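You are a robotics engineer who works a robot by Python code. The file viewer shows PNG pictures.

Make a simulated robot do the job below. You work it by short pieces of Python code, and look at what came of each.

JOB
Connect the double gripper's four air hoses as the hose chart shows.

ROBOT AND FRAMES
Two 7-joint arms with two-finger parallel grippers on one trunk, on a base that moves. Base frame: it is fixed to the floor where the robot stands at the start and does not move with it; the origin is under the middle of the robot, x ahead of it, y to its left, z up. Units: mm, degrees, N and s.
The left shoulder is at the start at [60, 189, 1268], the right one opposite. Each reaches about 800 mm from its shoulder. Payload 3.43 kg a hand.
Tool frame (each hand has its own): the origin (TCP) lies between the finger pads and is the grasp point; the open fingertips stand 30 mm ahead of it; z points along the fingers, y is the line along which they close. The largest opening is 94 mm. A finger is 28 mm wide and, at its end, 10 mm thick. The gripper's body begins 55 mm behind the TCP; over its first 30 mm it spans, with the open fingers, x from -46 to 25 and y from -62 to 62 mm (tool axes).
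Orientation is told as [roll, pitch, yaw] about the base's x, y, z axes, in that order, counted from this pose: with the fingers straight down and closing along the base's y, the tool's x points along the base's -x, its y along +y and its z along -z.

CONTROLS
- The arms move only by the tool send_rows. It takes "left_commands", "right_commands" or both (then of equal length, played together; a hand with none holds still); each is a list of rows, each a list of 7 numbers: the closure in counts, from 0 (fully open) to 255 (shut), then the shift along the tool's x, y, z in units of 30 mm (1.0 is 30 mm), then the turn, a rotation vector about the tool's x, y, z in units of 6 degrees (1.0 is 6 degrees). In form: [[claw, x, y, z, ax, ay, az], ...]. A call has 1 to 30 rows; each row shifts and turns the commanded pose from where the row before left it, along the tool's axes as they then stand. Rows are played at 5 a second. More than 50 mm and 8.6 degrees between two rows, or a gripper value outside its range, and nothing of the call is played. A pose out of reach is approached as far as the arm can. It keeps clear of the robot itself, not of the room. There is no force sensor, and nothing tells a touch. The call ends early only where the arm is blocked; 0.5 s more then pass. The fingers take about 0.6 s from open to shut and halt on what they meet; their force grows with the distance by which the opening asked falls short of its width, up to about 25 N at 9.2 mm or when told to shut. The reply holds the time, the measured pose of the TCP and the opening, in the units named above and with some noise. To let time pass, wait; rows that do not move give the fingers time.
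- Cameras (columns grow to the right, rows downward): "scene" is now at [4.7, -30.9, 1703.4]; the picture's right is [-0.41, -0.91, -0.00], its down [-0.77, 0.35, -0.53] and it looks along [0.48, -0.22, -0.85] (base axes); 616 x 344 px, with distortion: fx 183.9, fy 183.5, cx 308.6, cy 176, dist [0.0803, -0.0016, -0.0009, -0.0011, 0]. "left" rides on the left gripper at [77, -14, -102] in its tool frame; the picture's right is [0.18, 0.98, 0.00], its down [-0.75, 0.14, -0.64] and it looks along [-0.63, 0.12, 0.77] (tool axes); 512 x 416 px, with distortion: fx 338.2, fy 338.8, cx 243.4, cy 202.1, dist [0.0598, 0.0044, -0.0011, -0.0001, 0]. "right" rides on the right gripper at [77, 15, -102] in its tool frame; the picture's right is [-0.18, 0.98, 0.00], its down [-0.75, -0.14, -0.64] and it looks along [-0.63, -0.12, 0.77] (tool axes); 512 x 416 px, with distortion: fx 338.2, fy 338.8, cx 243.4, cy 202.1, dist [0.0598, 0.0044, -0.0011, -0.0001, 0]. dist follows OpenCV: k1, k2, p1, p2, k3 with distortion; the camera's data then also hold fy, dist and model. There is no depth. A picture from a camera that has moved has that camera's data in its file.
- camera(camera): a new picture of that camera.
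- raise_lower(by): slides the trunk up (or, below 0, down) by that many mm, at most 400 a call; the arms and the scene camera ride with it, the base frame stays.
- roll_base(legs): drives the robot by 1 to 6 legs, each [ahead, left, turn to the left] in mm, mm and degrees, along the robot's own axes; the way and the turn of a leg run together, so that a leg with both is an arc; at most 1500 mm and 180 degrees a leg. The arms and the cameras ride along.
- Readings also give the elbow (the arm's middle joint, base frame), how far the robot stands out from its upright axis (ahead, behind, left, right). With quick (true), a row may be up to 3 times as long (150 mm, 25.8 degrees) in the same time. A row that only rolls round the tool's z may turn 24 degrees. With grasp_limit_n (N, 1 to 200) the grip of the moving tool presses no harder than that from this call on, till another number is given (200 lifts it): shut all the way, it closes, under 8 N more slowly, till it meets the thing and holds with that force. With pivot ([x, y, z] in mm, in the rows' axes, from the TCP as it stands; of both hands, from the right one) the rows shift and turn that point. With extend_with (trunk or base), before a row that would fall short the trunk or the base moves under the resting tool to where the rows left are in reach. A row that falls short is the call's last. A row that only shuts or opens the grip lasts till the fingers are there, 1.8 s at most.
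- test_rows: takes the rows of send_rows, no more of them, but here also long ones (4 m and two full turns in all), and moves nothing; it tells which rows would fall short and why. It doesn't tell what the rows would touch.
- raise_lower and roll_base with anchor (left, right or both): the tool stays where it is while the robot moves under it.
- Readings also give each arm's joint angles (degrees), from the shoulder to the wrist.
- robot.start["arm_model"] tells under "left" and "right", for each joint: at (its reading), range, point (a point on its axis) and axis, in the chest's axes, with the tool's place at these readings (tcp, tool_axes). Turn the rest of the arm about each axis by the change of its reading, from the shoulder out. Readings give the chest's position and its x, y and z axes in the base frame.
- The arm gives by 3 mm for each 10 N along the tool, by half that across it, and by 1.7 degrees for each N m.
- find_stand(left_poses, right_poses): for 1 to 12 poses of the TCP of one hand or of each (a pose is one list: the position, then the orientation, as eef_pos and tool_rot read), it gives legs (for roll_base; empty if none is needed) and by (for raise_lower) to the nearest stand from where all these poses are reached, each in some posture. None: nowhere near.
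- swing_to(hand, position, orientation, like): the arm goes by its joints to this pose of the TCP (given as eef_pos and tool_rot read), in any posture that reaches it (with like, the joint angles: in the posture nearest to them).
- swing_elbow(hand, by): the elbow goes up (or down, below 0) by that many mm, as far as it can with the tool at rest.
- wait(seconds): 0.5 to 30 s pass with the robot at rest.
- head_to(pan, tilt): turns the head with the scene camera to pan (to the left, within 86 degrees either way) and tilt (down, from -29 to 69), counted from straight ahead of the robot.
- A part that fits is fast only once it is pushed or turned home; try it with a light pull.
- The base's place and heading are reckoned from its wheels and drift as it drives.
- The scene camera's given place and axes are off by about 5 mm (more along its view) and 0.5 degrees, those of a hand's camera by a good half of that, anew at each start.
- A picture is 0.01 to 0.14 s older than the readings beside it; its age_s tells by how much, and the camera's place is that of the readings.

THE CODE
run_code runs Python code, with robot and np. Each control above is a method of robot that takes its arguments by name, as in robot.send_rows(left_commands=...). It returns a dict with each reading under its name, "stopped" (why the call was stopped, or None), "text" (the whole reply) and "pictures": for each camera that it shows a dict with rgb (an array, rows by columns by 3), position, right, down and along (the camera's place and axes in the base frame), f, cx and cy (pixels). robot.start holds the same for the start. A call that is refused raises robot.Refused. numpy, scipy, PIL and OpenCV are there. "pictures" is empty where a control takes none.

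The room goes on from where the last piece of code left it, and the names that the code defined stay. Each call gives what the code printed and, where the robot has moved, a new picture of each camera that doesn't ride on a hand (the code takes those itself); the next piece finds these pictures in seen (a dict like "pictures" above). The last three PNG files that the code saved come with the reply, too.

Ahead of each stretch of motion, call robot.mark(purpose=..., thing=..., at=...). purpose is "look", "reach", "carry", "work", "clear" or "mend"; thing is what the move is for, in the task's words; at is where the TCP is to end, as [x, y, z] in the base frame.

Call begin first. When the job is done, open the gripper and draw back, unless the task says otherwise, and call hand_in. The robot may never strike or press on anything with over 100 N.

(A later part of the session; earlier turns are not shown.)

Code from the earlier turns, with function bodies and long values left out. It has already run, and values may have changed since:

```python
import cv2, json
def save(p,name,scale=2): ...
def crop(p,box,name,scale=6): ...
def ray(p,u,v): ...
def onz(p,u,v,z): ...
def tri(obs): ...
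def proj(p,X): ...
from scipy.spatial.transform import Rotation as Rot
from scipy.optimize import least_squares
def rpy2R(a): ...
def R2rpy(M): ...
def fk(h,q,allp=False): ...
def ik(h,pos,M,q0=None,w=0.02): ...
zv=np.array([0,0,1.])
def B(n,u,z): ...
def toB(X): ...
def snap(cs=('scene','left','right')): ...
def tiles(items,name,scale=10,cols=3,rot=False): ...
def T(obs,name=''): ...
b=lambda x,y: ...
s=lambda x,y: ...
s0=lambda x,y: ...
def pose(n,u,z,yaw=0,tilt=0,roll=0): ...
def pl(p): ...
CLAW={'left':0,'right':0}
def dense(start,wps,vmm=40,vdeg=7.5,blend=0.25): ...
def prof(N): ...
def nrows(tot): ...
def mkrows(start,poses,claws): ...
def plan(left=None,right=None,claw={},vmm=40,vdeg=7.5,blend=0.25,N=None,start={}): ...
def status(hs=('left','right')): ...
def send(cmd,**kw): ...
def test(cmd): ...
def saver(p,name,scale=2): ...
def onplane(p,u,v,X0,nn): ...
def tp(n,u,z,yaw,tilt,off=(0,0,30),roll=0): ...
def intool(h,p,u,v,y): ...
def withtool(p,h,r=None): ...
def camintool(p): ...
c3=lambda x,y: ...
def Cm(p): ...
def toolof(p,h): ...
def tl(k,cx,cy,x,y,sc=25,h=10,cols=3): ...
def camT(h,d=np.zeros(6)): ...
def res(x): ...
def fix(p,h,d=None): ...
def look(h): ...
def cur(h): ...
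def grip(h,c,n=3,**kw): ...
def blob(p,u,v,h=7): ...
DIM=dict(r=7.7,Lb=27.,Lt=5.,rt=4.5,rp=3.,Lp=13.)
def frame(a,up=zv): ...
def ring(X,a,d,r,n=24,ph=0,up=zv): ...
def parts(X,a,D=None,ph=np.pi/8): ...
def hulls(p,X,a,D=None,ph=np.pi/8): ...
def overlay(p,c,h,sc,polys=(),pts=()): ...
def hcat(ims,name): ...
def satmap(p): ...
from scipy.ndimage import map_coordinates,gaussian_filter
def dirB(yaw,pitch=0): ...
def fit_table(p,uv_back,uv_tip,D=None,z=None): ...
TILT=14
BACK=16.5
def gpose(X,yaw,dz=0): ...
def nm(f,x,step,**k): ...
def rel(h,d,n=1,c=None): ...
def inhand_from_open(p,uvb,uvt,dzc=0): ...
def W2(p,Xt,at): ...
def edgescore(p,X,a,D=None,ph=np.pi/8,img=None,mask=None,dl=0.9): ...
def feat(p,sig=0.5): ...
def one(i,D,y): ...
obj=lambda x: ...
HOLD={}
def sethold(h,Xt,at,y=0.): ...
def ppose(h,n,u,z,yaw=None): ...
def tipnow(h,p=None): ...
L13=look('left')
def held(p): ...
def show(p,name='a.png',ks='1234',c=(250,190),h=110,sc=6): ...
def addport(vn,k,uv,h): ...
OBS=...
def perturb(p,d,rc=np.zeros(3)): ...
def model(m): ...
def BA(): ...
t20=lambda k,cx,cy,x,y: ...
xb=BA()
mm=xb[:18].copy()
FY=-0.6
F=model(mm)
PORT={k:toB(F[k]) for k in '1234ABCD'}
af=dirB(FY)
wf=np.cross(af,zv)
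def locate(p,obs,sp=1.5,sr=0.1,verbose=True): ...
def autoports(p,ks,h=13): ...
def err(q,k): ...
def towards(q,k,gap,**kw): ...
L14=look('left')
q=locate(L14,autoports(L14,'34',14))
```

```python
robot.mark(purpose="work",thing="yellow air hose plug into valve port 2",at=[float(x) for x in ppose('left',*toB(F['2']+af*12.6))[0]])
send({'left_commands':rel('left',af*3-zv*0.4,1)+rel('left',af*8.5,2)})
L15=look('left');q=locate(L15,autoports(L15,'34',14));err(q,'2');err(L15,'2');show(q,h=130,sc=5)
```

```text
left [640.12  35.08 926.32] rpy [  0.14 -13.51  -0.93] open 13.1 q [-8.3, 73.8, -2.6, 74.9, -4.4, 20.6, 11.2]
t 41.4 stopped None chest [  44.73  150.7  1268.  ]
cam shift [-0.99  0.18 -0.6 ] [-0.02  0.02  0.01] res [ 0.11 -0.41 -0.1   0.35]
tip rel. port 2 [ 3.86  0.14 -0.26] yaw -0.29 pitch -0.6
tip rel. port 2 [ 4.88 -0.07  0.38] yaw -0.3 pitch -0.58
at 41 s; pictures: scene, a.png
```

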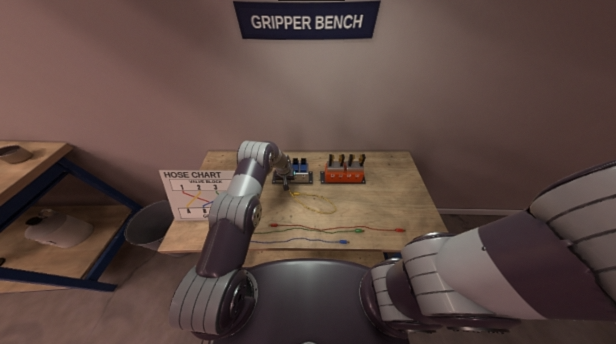

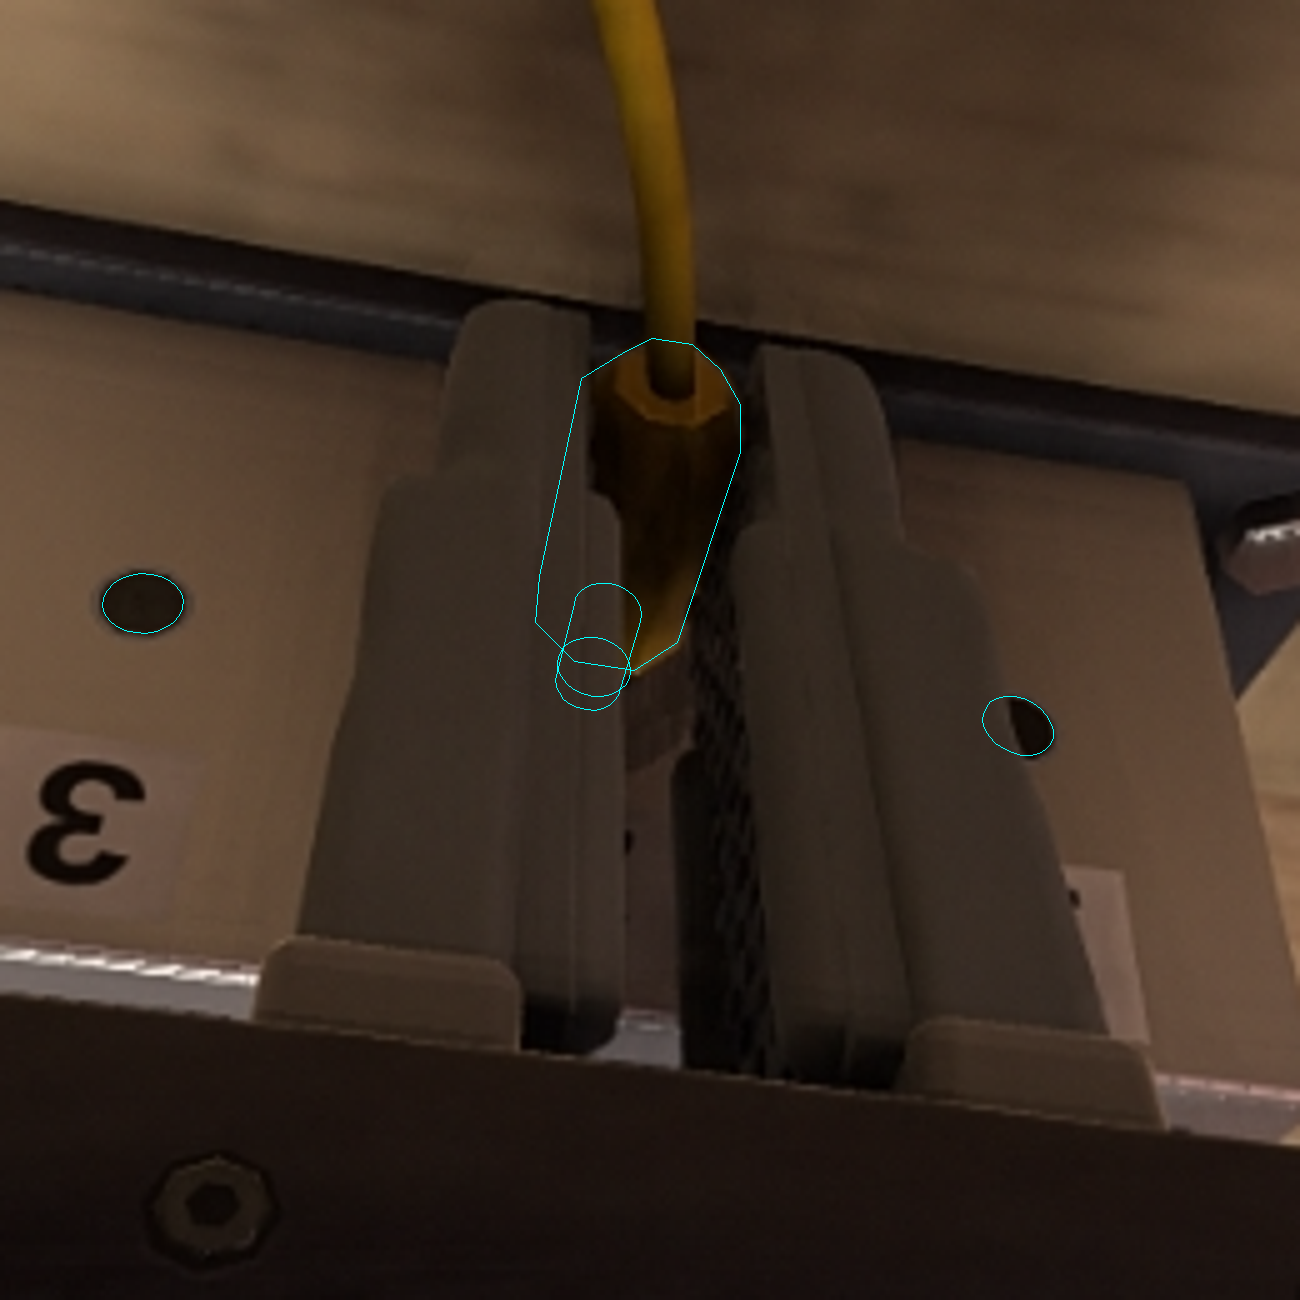

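```python
send({'left_commands':rel('left',af*9,3)})
L16=look('left');q=locate(L16,autoports(L16,'34',15));err(q,'2');err(L16,'2');show(q,h=130,sc=5)
```

```text
left [644.62  34.31 927.12] rpy [  0.17 -12.98  -0.9 ] open 13.1 q [-8.2, 75.4, -3.4, 72.1, -3.8, 23.2, 10.5]
t 42.3 stopped None chest [  42.13  151.22 1267.4 ]
cam shift [-0.48  1.01 -1.12] [-0.01  0.02  0.  ] res [-0.09 -0.26  0.04  0.19]
tip rel. port 2 [ 8.63  0.1  -0.3 ] yaw -0.25 pitch -1.12
tip rel. port 2 [ 9.12 -0.94  0.85] yaw -0.25 pitch -1.11
at 42 s; pictures: scene, a.png
```

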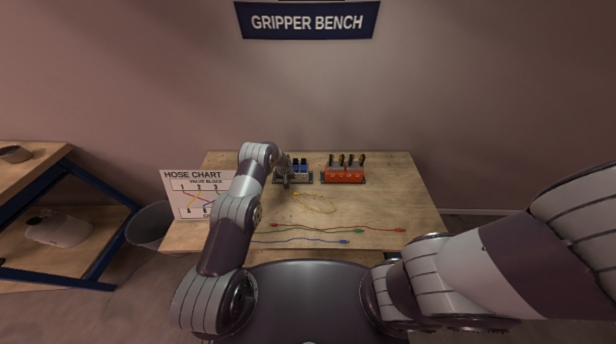

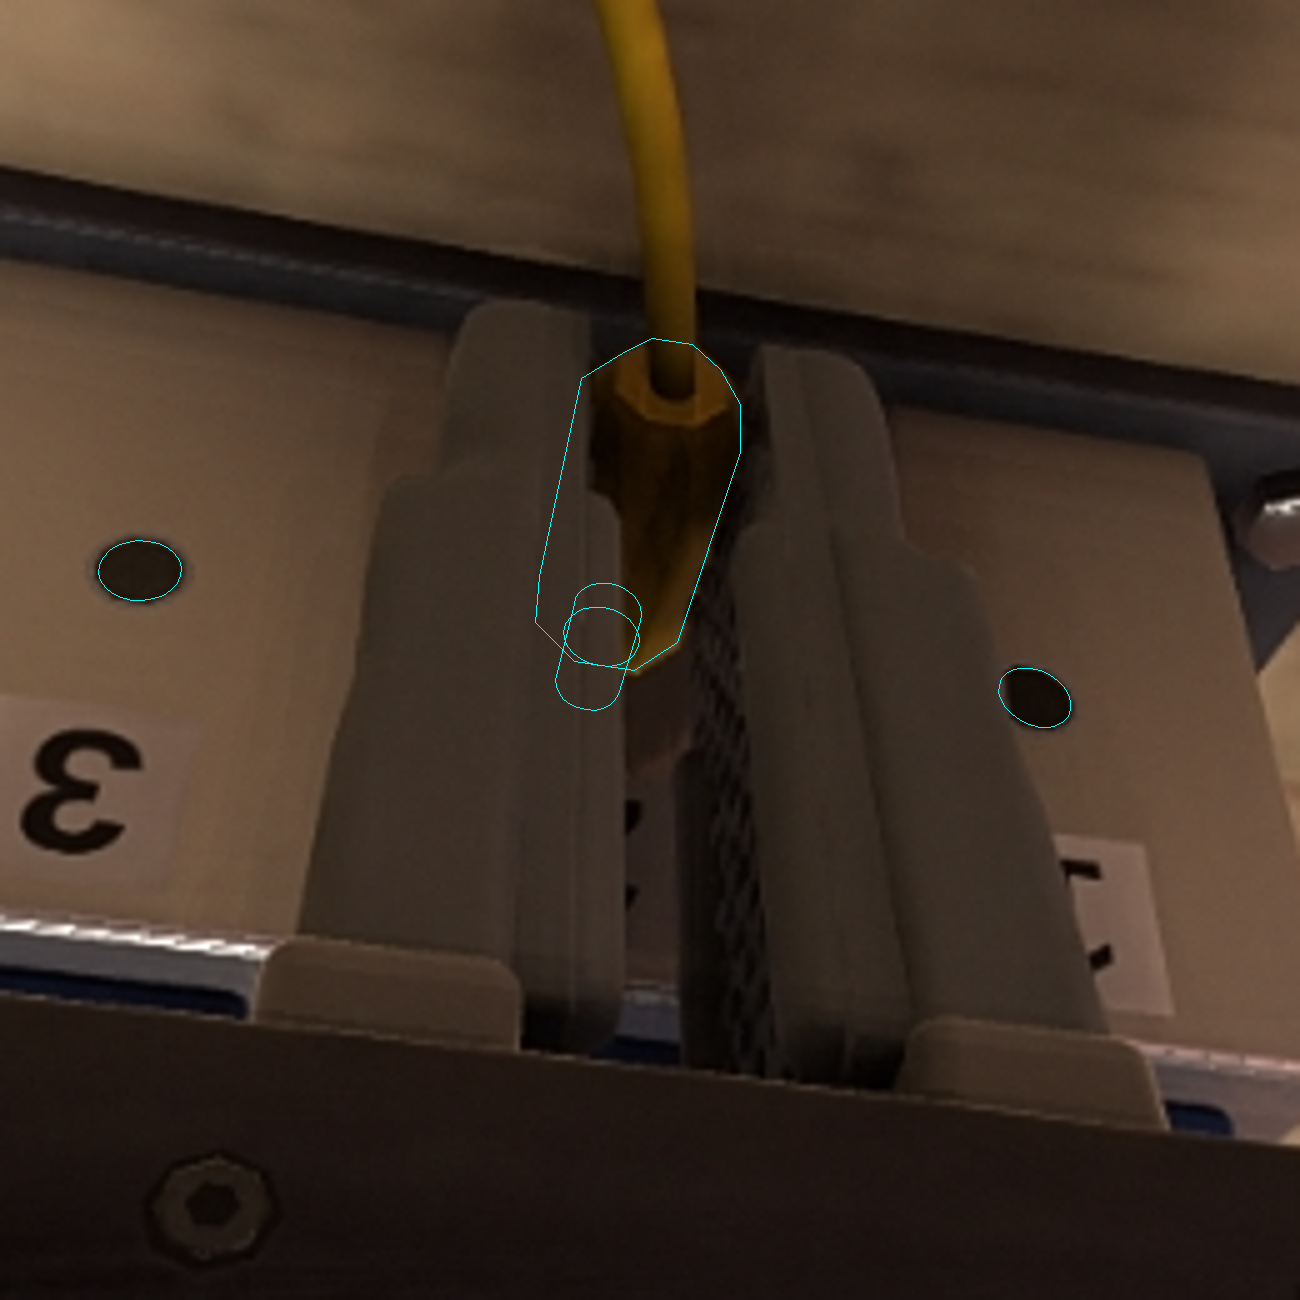

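```python
def push(h,d,n=3,dpitch=0,dyaw=0):
    """shift by d (base frame) and turn about the pin"""
    pos,M=cur(h);piv=pos+M@HOLD[h]['X'];out=[]
    for i in range(1,n+1):
        Rr=Rot.from_rotvec(np.radians((wf*dpitch+zv*dyaw)*i/n)).as_matrix();out.append((piv+Rr@(pos-piv)+np.array(d)*i/n,Rr@M))
    return mkrows((pos,M),out,[CLAW[h]]*n)
send({'left_commands':push('left',af*7,3,dpitch=0.8)})
L17=look('left');q=locate(L17,autoports(L17,'134',14));err(q,'2');err(L17,'2');show(q,h=130,sc=5)
```

```text
left [648.61  34.51 926.57] rpy [  0.03 -13.55  -0.75] open 13.1 q [-8.2, 76.0, -3.6, 71.2, -4.0, 22.9, 10.8]
t 43.3 stopped None chest [  41.23  150.08 1267.7 ]
cam shift [-2.43  0.64  0.23] [-0.07  0.05  0.31] res [ 1.96 -1.48 -4.49  1.18  2.44  0.14]
tip rel. port 2 [10.84 -0.71  0.82] yaw 0.17 pitch -0.55
tip rel. port 2 [13.38 -0.78  0.66] yaw -0.14 pitch -0.54
at 43 s; pictures: scene, a.png
```

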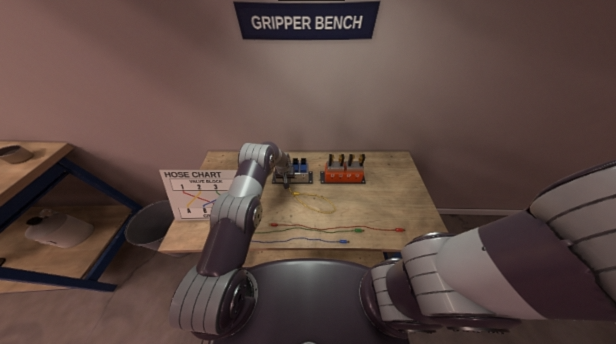

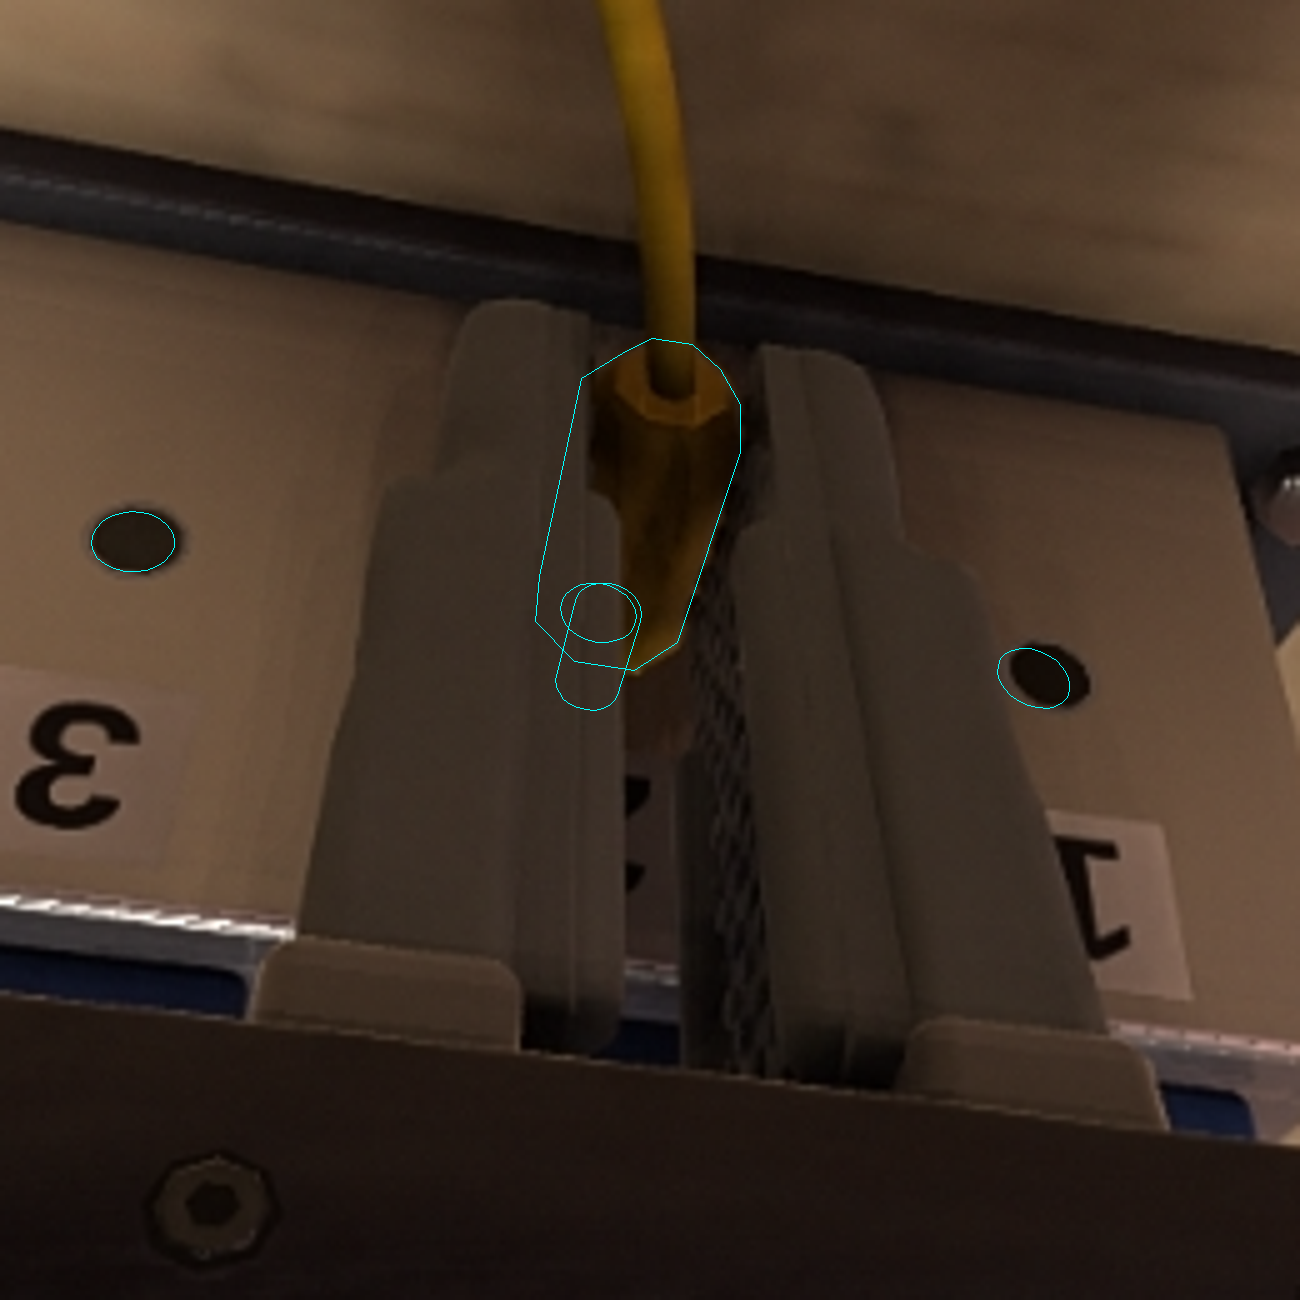

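```python
def portfit(p,k,c0=None):
    g=np.asarray(p['rgb']).astype(float).max(2);g=gaussian_filter(g,.5)
    c=proj(p,F[k])[0];E=proj(p,ring(F[k],af,0,3.85,32))-c;nr=E/np.linalg.norm(E,axis=1)[:,None]
    def sc(x,dl):
        Q=x[:2]+E*x[2];a=map_coordinates(g,[(Q+dl*nr)[:,1],(Q+dl*nr)[:,0]],order=1);b_=map_coordinates(g,[(Q-dl*nr)[:,1],(Q-dl*nr)[:,0]],order=1);return -np.mean(a-b_)
    c0=c if c0 is None else np.array(c0,float)
    best=min(((sc(np.r_[c0+[i,j],1],2),i,j) for i in range(-9,10) for j in range(-9,10)));x=np.r_[c0+best[1:],1]
    x=nm(lambda x:sc(x,1.2),x,[.5,.5,.03]);return x[:2],x[2],-sc(x,1.2)
def autoports(p,ks,h=None):
    o=[]
    for k in ks:
        c,s_,v=portfit(p,k);o.append((k,c,0.2));print('  port',k,c,round(s_,3),round(v,1))
    return o
L17=look('left')
for p in (L16,L17):
    q=locate(p,autoports(p,'134'));err(q,'2')
```

```text
port 1 [327.03 199.15] 0.984 47.9
  port 3 [147.49 173.57] 1.07 59.6
  port 4 [ 46.38 158.74] 1.043 65.9
cam shift [-0.24  0.99 -1.32] [-0.06  0.04 -0.01] res [-0.41 -0.22  1.01 -0.09 -0.61  0.23]
tip rel. port 2 [ 8.87  0.22 -0.53] yaw -0.27 pitch -1.12
  port 1 [329.59 194.54] 1.043 52.0
  port 3 [147.08 167.45] 1.069 55.9
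  port 4 [ 43.41 151.75] 1.048 63.0
cam shift [-0.59  0.84 -0.95] [-0.04  0.03  0.03] res [ 0.03 -0.31 -0.08  0.18  0.02  0.06]
tip rel. port 2 [12.77  0.09 -0.34] yaw -0.11 pitch -0.55
at 43 s; pictures: none, as the robot has not moved
```

```python
send({'left_commands':push('left',af*2,1)})
L18=look('left');q=locate(L18,autoports(L18,'134'));err(q,'2')
send({'left_commands':push('left',-af*15,3,dpitch=-0.6)})
L19=look('left');q=locate(L19,autoports(L19,'134'));err(q,'2');show(q,h=130,sc=5)
```

```text
left [648.99  35.48 927.23] rpy [  0.17 -13.51  -0.63] open 13.1 q [-8.2, 76.5, -3.8, 70.4, -4.0, 23.8, 11.0]
t 43.8 stopped None chest [  39.69  151.58 1267.6 ]
  port 1 [329.51 194.56] 1.043 51.6
  port 3 [147.04 167.44] 1.069 55.7
  port 4 [ 43.12 151.53] 1.051 63.0
cam shift [-0.92  0.04 -1.55] [-0.05  0.05  0.05] res [ 0.01 -0.37  0.07 -0.07 -0.07  0.32]
tip rel. port 2 [12.77  0.06 -0.34] yaw 0.07 pitch -0.61
left [647.43  36.38 925.53] rpy [  0.14 -14.32  -0.65] open 13.1 q [-8.3, 74.3, -2.6, 73.7, -5.2, 20.4, 12.3]
t 44.6 stopped None chest [  45.71  152.03 1268.3 ]
  port 1 [329.57 194.95] 1.026 54.9
  port 3 [147.04 167.6 ] 1.074 58.2
  port 4 [ 43.07 151.65] 1.053 65.8
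cam shift [ 0.25 -0.84 -0.4 ] [-0.08  0.03  0.09] res [ 0.08 -0.56 -0.03  0.14 -0.02  0.37]
tip rel. port 2 [12.78  0.08 -0.33] yaw 0.07 pitch 0.23
at 45 s; pictures: scene, a.png
```

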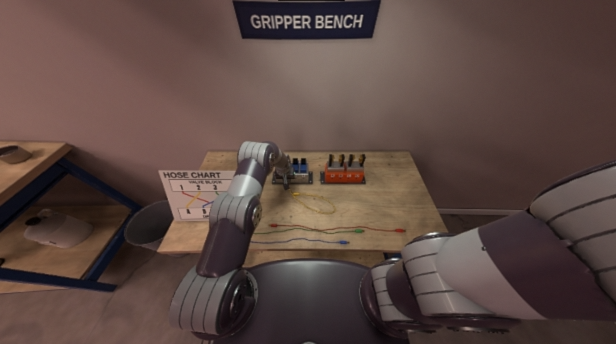

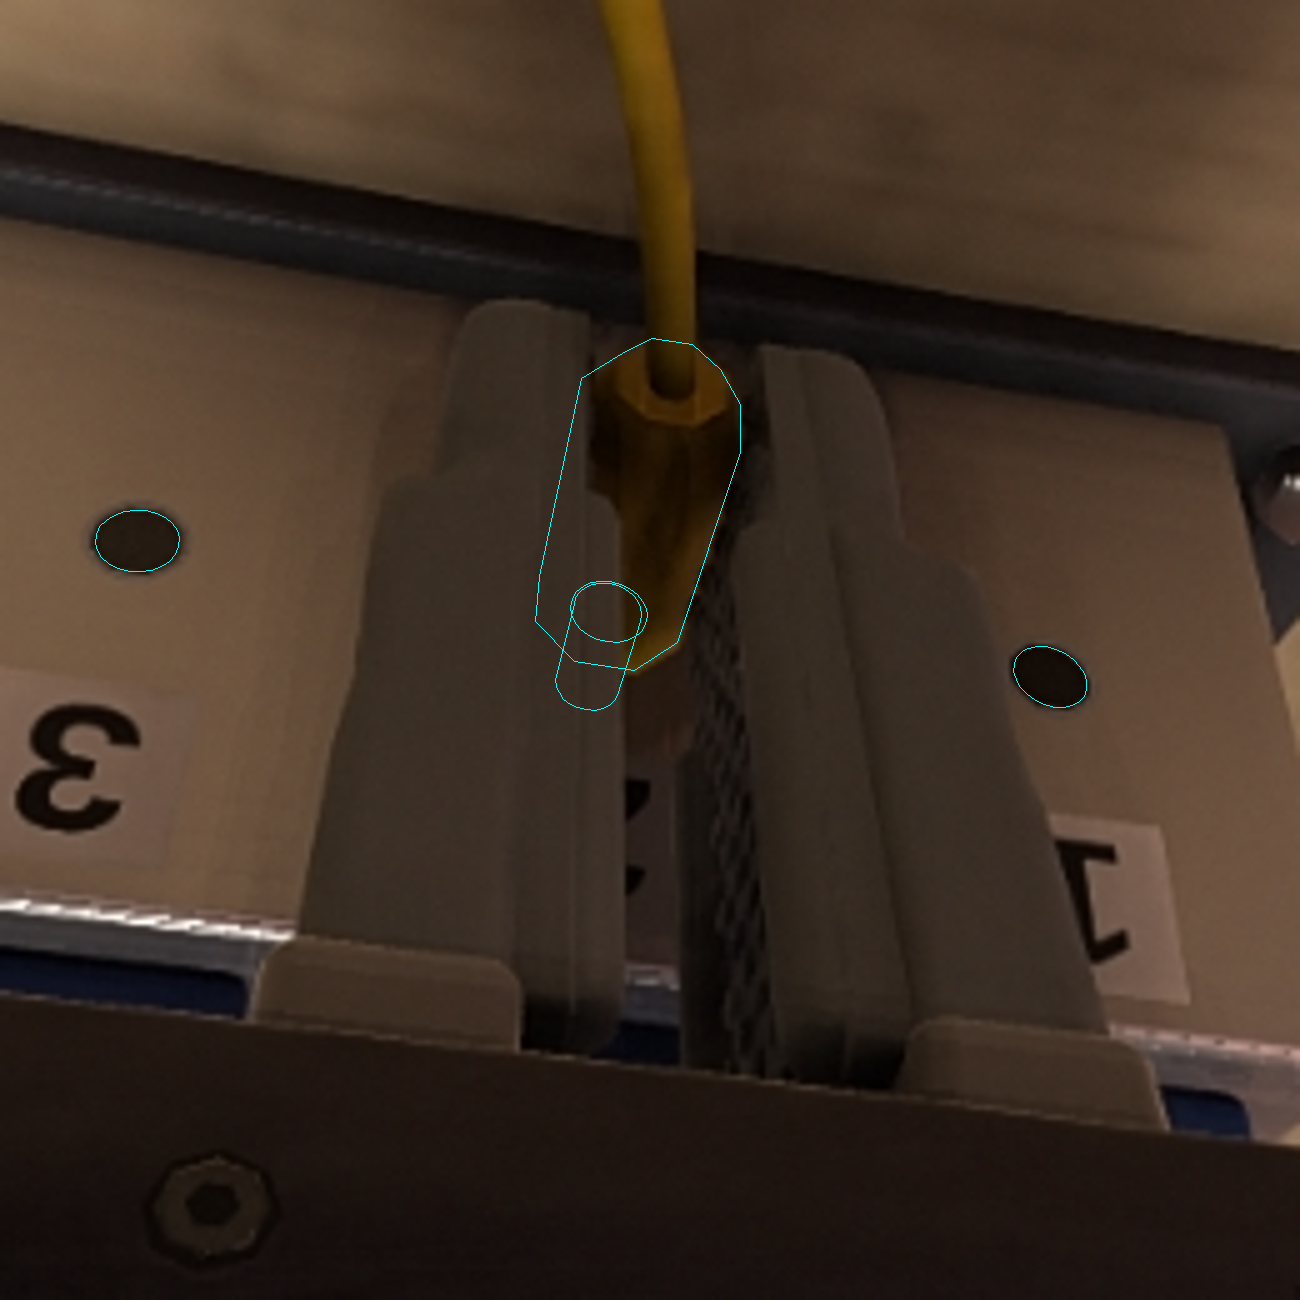

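```python
ZT=850.5
X,yaw=fit_table(L13,c3(346,191),c3(628,260),z=857.2);print(X,yaw)
overlay(L13,(160,75),60,8,hulls(L13,B(*X),dirB(yaw))).save('b.png')
def gpose(X,yaw,dz=0):
    c=toB(B(*X)-BACK*dirB(yaw));return tp(c[0],c[1],ZT+14*np.sin(np.radians(TILT))+dz,yaw,TILT)
def release(h,c=183): return [[c,0,0,0,0,0,0]]
def ftip(h): pos,M=cur(h);return toB(pos+M[:,2]*30)
robot.mark(purpose="clear",thing="yellow air hose plug",at=[float(x) for x in cur('left')[0]+zv*40])
send({'left_commands':release('left')})
L20=look('left');save(L20,'l.png',3)
f=ftip('left')
W=[tp(f[0]-6,f[1],f[2]+38,0,14),tp(605,75,935,55,14),gpose(X,yaw,42)]
robot.mark(purpose="reach",thing="yellow air hose's second plug",at=[float(x) for x in gpose(X,yaw)[0]])
cmd=plan(left=W,vmm=30,claw={'left':170},blend=.15);test(cmd);send(cmd)
L21=look('left');save(L21,'a.png',3)
```

```text
[596.53  70.46 857.2 ] 86.32515344003716
left [645.93  35.19 925.9 ] rpy [  0.09 -14.37  -1.02] open 26.8 q [-8.4, 74.1, -2.4, 74.0, -5.0, 20.1, 11.7]
t 45.5 stopped None chest [  45.02  152.2  1267.6 ]
15 rows: every row is in reach
left [594.92  95.52 924.86] rpy [  0.65 -13.8   86.23] open 32.0 q [-20.4, 77.4, -0.9, 62.6, -18.0, 46.7, 119.7]
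t 48.8 stopped None chest [  44.8   152.72 1267.6 ]
at 49 s; pictures: scene, b.png, l.png, a.png
```

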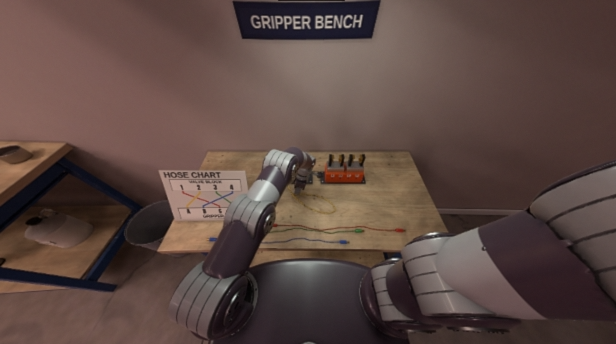

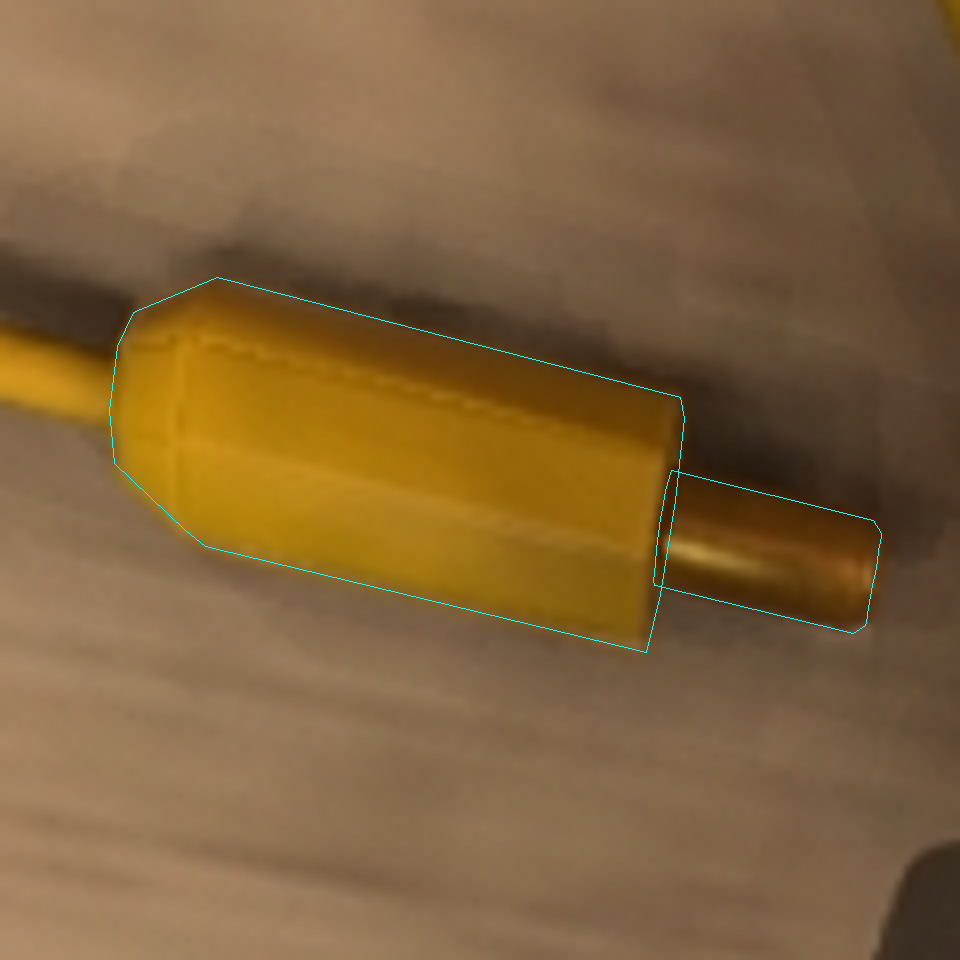

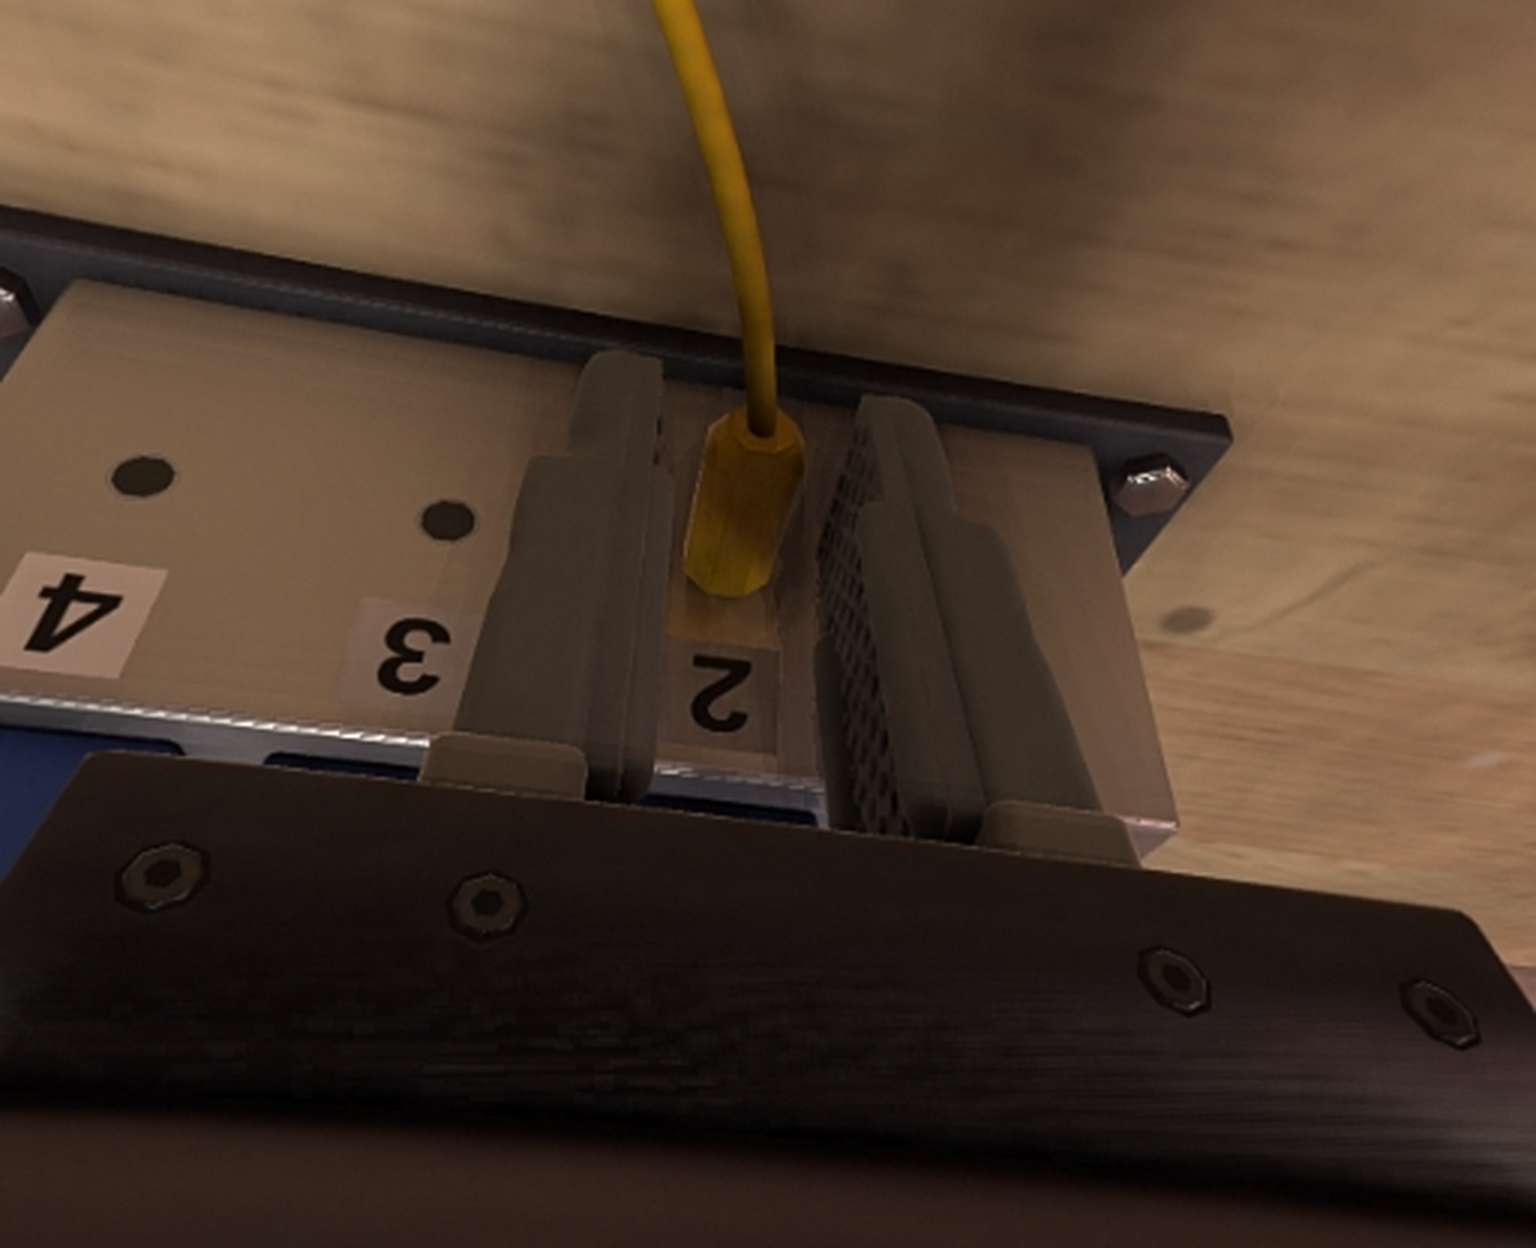

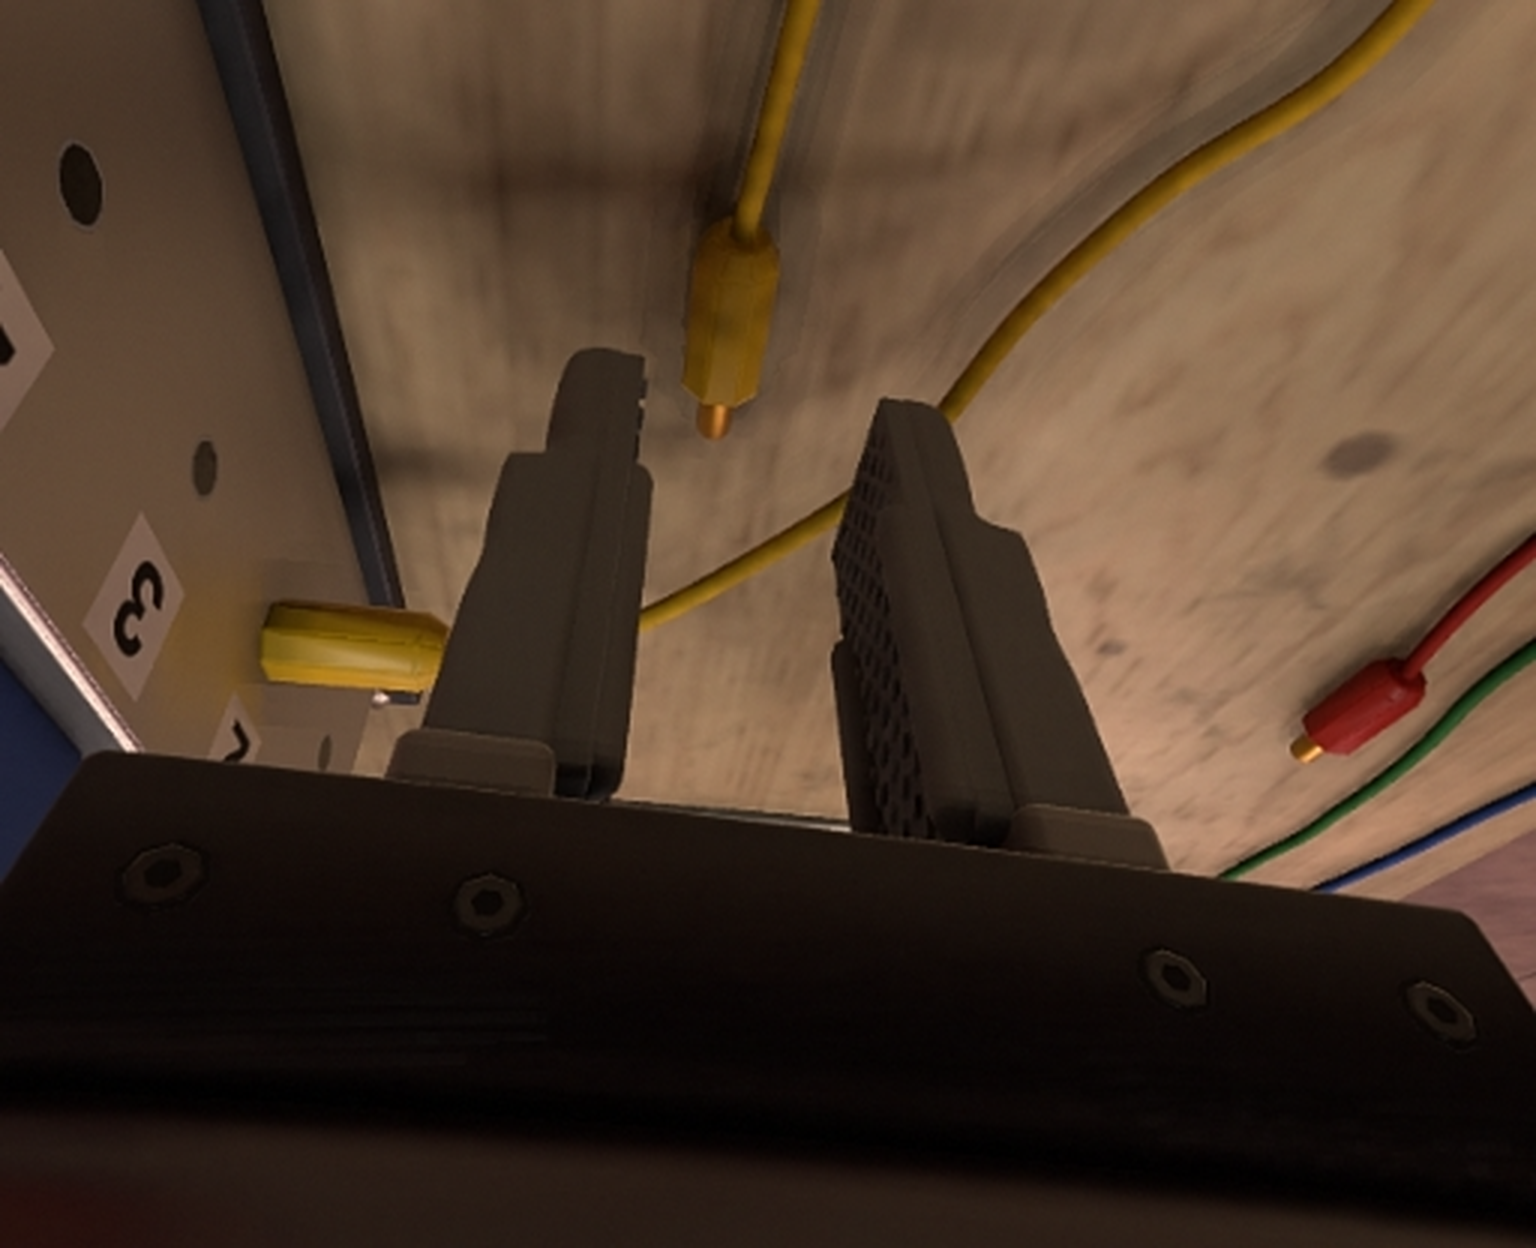

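```python
def refit(p,X,yaw,z=None,wide=True):
    z=ZT+DIM['r'] if z is None else z
    # keep the same line of sight when the height changes
    uv_=proj(p,B(*X))[0];X=toB(onz(p,*uv_,z));x=np.array([X[0],X[1],yaw])
    if wide:
        im=feat(p,1.5);c=[(-edgescore(p,B(x[0]+i,x[1]+j,z),dirB(x[2]),img=im,dl=2),i,j) for i in np.arange(-5,5.1,1.25) for j in np.arange(-5,5.1,1.25)]
        x[:2]+=min(c)[1:];x=nm(lambda x:-edgescore(p,B(x[0],x[1],z),dirB(x[2]),img=im,dl=2),x,[.7,.7,2])
    im=feat(p);x=nm(lambda x:-edgescore(p,B(x[0],x[1],z),dirB(x[2]),img=im),x,[.4,.4,1])
    return np.array([x[0],x[1],z]),x[2]
def ov(p,X,yaw,h=50,sc=8): return overlay(p,proj(p,B(*X)-10*dirB(yaw))[0],h,sc,hulls(p,B(*X),dirB(yaw)))
def descend(h,X,yaw,c=178):
    g=gpose(X,yaw);robot.mark(purpose="reach",thing=THING,at=[float(x) for x in g[0]]);print('target',toB(g[0]))
    send(plan(**{h:[gpose(X,yaw,18),g]},vmm=20,blend=.1,claw={h:c}))
def measure_open(p,X,yaw):
    zc=(p['tp']+p['tM']@[14,0,30])[2]-0.2
    X,yaw=refit(p,X,yaw,zc+DIM['r']);Xt=p['tM'].T@(B(*X)-p['tp']);at=p['tM'].T@dirB(yaw)
    print('corner z',round(zc,2),'plug',X,round(yaw,1),'tool',Xt,at*100);return X,yaw,Xt,at
L21=look('left');X,yaw=refit(L21,X,yaw);print(X,yaw);i1=ov(L21,X,yaw)
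THING="yellow air hose's second plug"
descend('left',X,yaw)
L22=look('left');X2,yaw2,Xt,at=measure_open(L22,X,yaw);hcat([i1,ov(L22,X2,yaw2)],'a.png');save(L22,'l.png',2)
```

```text
[598.63  69.61 857.3 ] 89.08956369346143
target [598.26  93.36 883.  ]
left [596.9   93.19 883.94] rpy [ -0.06 -14.01  89.35] open 28.9 q [-20.1, 85.0, -1.2, 55.4, -18.3, 46.7, 122.7]
t 49.7 stopped None chest [  43.27  152.16 1267.7 ]
corner z 851.25 plug [598.14  70.1  858.05] 90.0 tool [-16.15  -0.94  30.72] [-97.02   1.08  24.21]
at 50 s; pictures: scene, a.png, l.png
```

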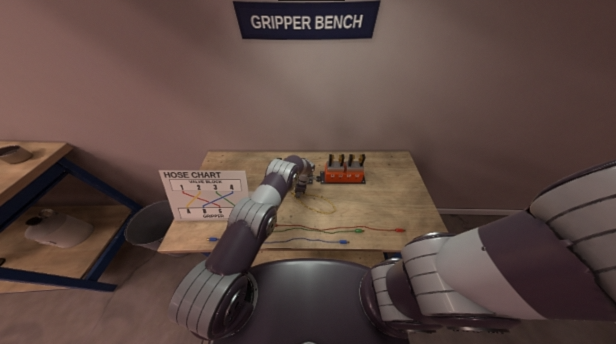

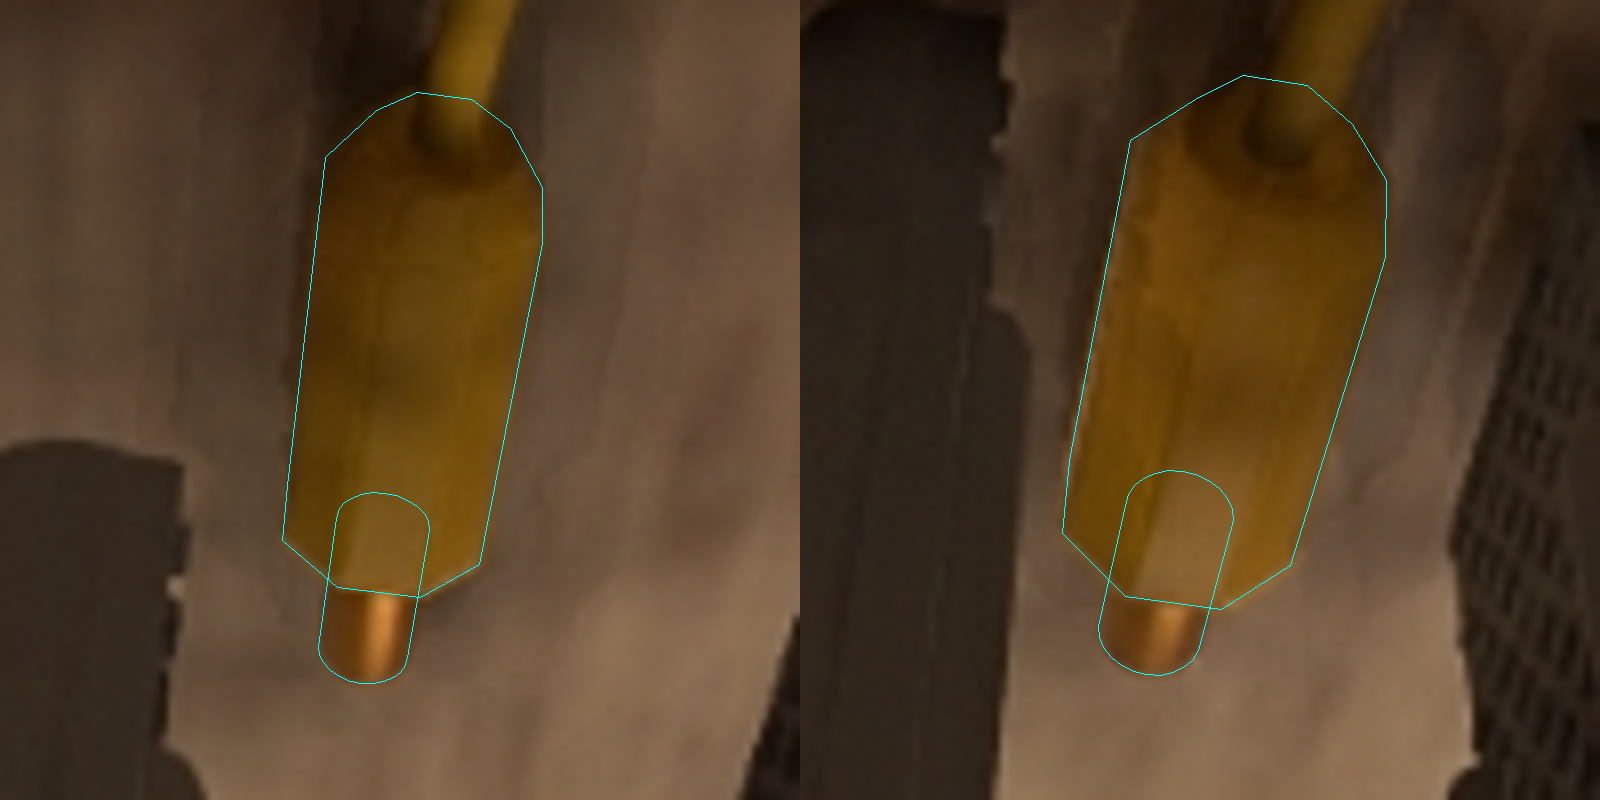

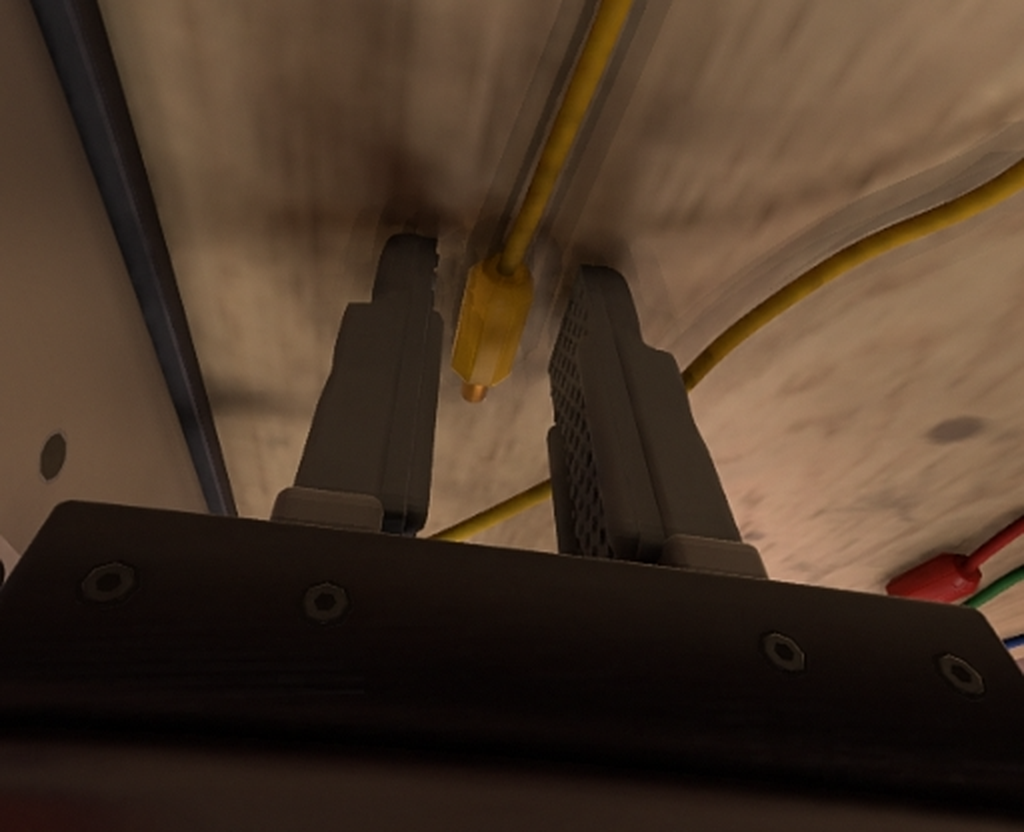

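```python
def shiftpx(p1,p2,box=(330,10,500,170)):
    g=[cv2.cvtColor(np.asarray(p['rgb']).astype(np.uint8),cv2.COLOR_RGB2GRAY)[box[1]:box[3],box[0]:box[2]].astype(np.float32) for p in (p1,p2)]
    return cv2.phaseCorrelate(g[0],g[1],cv2.createHanningWindow(g[0].shape[::-1],cv2.CV_32F))[0]
send({'left_commands':rel('left',[0,0,-1.0],1)+[[255,0,0,0,0,0,0]]})
L23=look('left');print('picture shift',shiftpx(L22,L23))
sethold('left',Xt,at,-0.3);show(L23,ks='',c=(250,165),h=50,sc=8)
A_=PORT['A']
test(plan(left=[ppose('left',610,200,915,30),ppose('left',A_[0]-30,A_[1],A_[2]),ppose('left',A_[0]+24,A_[1],A_[2])]))
for rn,ru in [(45,152),(45,210),(60,210),(45,240),(60,240)]:
  o=[]
  for h,P_,yw in [('left',ppose('left',A_[0]+24,A_[1],A_[2]),0),('left',tp(360,-270,854,90,14),90),('left',ppose('left',695,-8,900),0),('right',tp(336,300,854,-90,14),-90),('right',tp(389,380,854,-90,14),-90),('right',ppose('left',695,325,900),0)]:
    b_=toB(P_[0]);q_,e=ik(h,np.array([b_[0]-rn,-(b_[1]-ru),b_[2]-1267]),rpy2R([0,-14,yw]),[0,30,30,70,0,30,abs(yw)]);o.append((round(float(e),1),q_.round().astype(int).tolist()))
  print(rn,ru,*o,sep='\n   ')
```

```text
left [596.75  93.13 884.01] rpy [  0.1  -14.14  89.24] open 13.1 q [-20.1, 85.4, -1.4, 54.9, -18.2, 47.1, 122.4]
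t 50.4 stopped None chest [  43.3   152.47 1267.7 ]
picture shift (0.9989568084740625, 0.6619954199887985)
{'X': array([-16.15,  -0.3 ,  30.72]), 'a': array([-0.97,  0.  ,  0.24]), 'tip': array([-28.37,  -0.3 ,  33.77]), 'tilt': np.float64(14.009863416119543)}
15 rows: left hand would fall short: row 14, 15 (row 14: joint 6 at its end (1 is at the shoulder); short by 7.0 mm and 0.0 degrees; no clear posture reaches the last pose from here; it does with the base 100.0 mm ahead and 0.0 to the left; it does with the tool turned by [-27.0, -11.0, -5.0] degrees about the base axes; with extend_with the robot looks for a place from which the rows are in reach)
45
   152
   (14.3, [-32, 104, -12, 20, -9, 54, 36])
   (0.0, [34, 27, 75, 66, -72, 12, 127])
   (0.0, [-3, 70, 10, 62, -2, 24, 5])
   (0.0, [-23, 19, 84, 74, -55, 16, 167])
   (0.0, [-3, 24, 79, 69, -58, 17, 150])
   (0.0, [-2, 70, 10, 62, -1, 24, 2])
45
   210
   (0.0, [-27, 91, -3, 34, -9, 46, 33])
   (0.0, [42, 34, 67, 63, -59, 12, 106])
   (0.0, [3, 70, 10, 62, 2, 24, -5])
   (0.0, [-34, 24, 78, 72, -39, 18, 162])
   (0.0, [-15, 26, 76, 69, -48, 18, 151])
   (0.0, [-8, 71, 10, 60, -5, 25, 12])
60
   210
   (0.0, [-28, 84, 1, 42, -10, 40, 35])
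   (0.0, [44, 32, 70, 64, -65, 11, 110])
   (0.0, [3, 67, 12, 67, 2, 21, -5])
   (0.0, [-36, 22, 80, 73, -41, 17, 166])
   (0.0, [-15, 23, 79, 70, -51, 17, 156])
   (0.0, [-9, 68, 11, 65, -5, 22, 13])
45
   240
   (0.0, [-25, 84, 1, 42, -9, 40, 31])
   (0.0, [46, 39, 61, 62, -51, 12, 94])
   (0.0, [7, 70, 10, 61, 4, 25, -10])
   (0.0, [-39, 27, 74, 70, -33, 21, 160])
   (0.0, [-20, 27, 74, 68, -42, 20, 151])
   (0.0, [-12, 72, 9, 59, -6, 27, 17])
60
   240
   (0.0, [-25, 79, 5, 49, -10, 35, 33])
   (0.0, [48, 37, 64, 62, -56, 11, 97])
   (0.0, [7, 67, 11, 66, 4, 21, -11])
   (0.0, [-40, 25, 76, 71, -34, 19, 163])
   (0.0, [-21, 25, 77, 70, -45, 19, 155])
   (0.0, [-12, 69, 11, 64, -7, 23, 18])
at 50 s; pictures: scene, a.png
```

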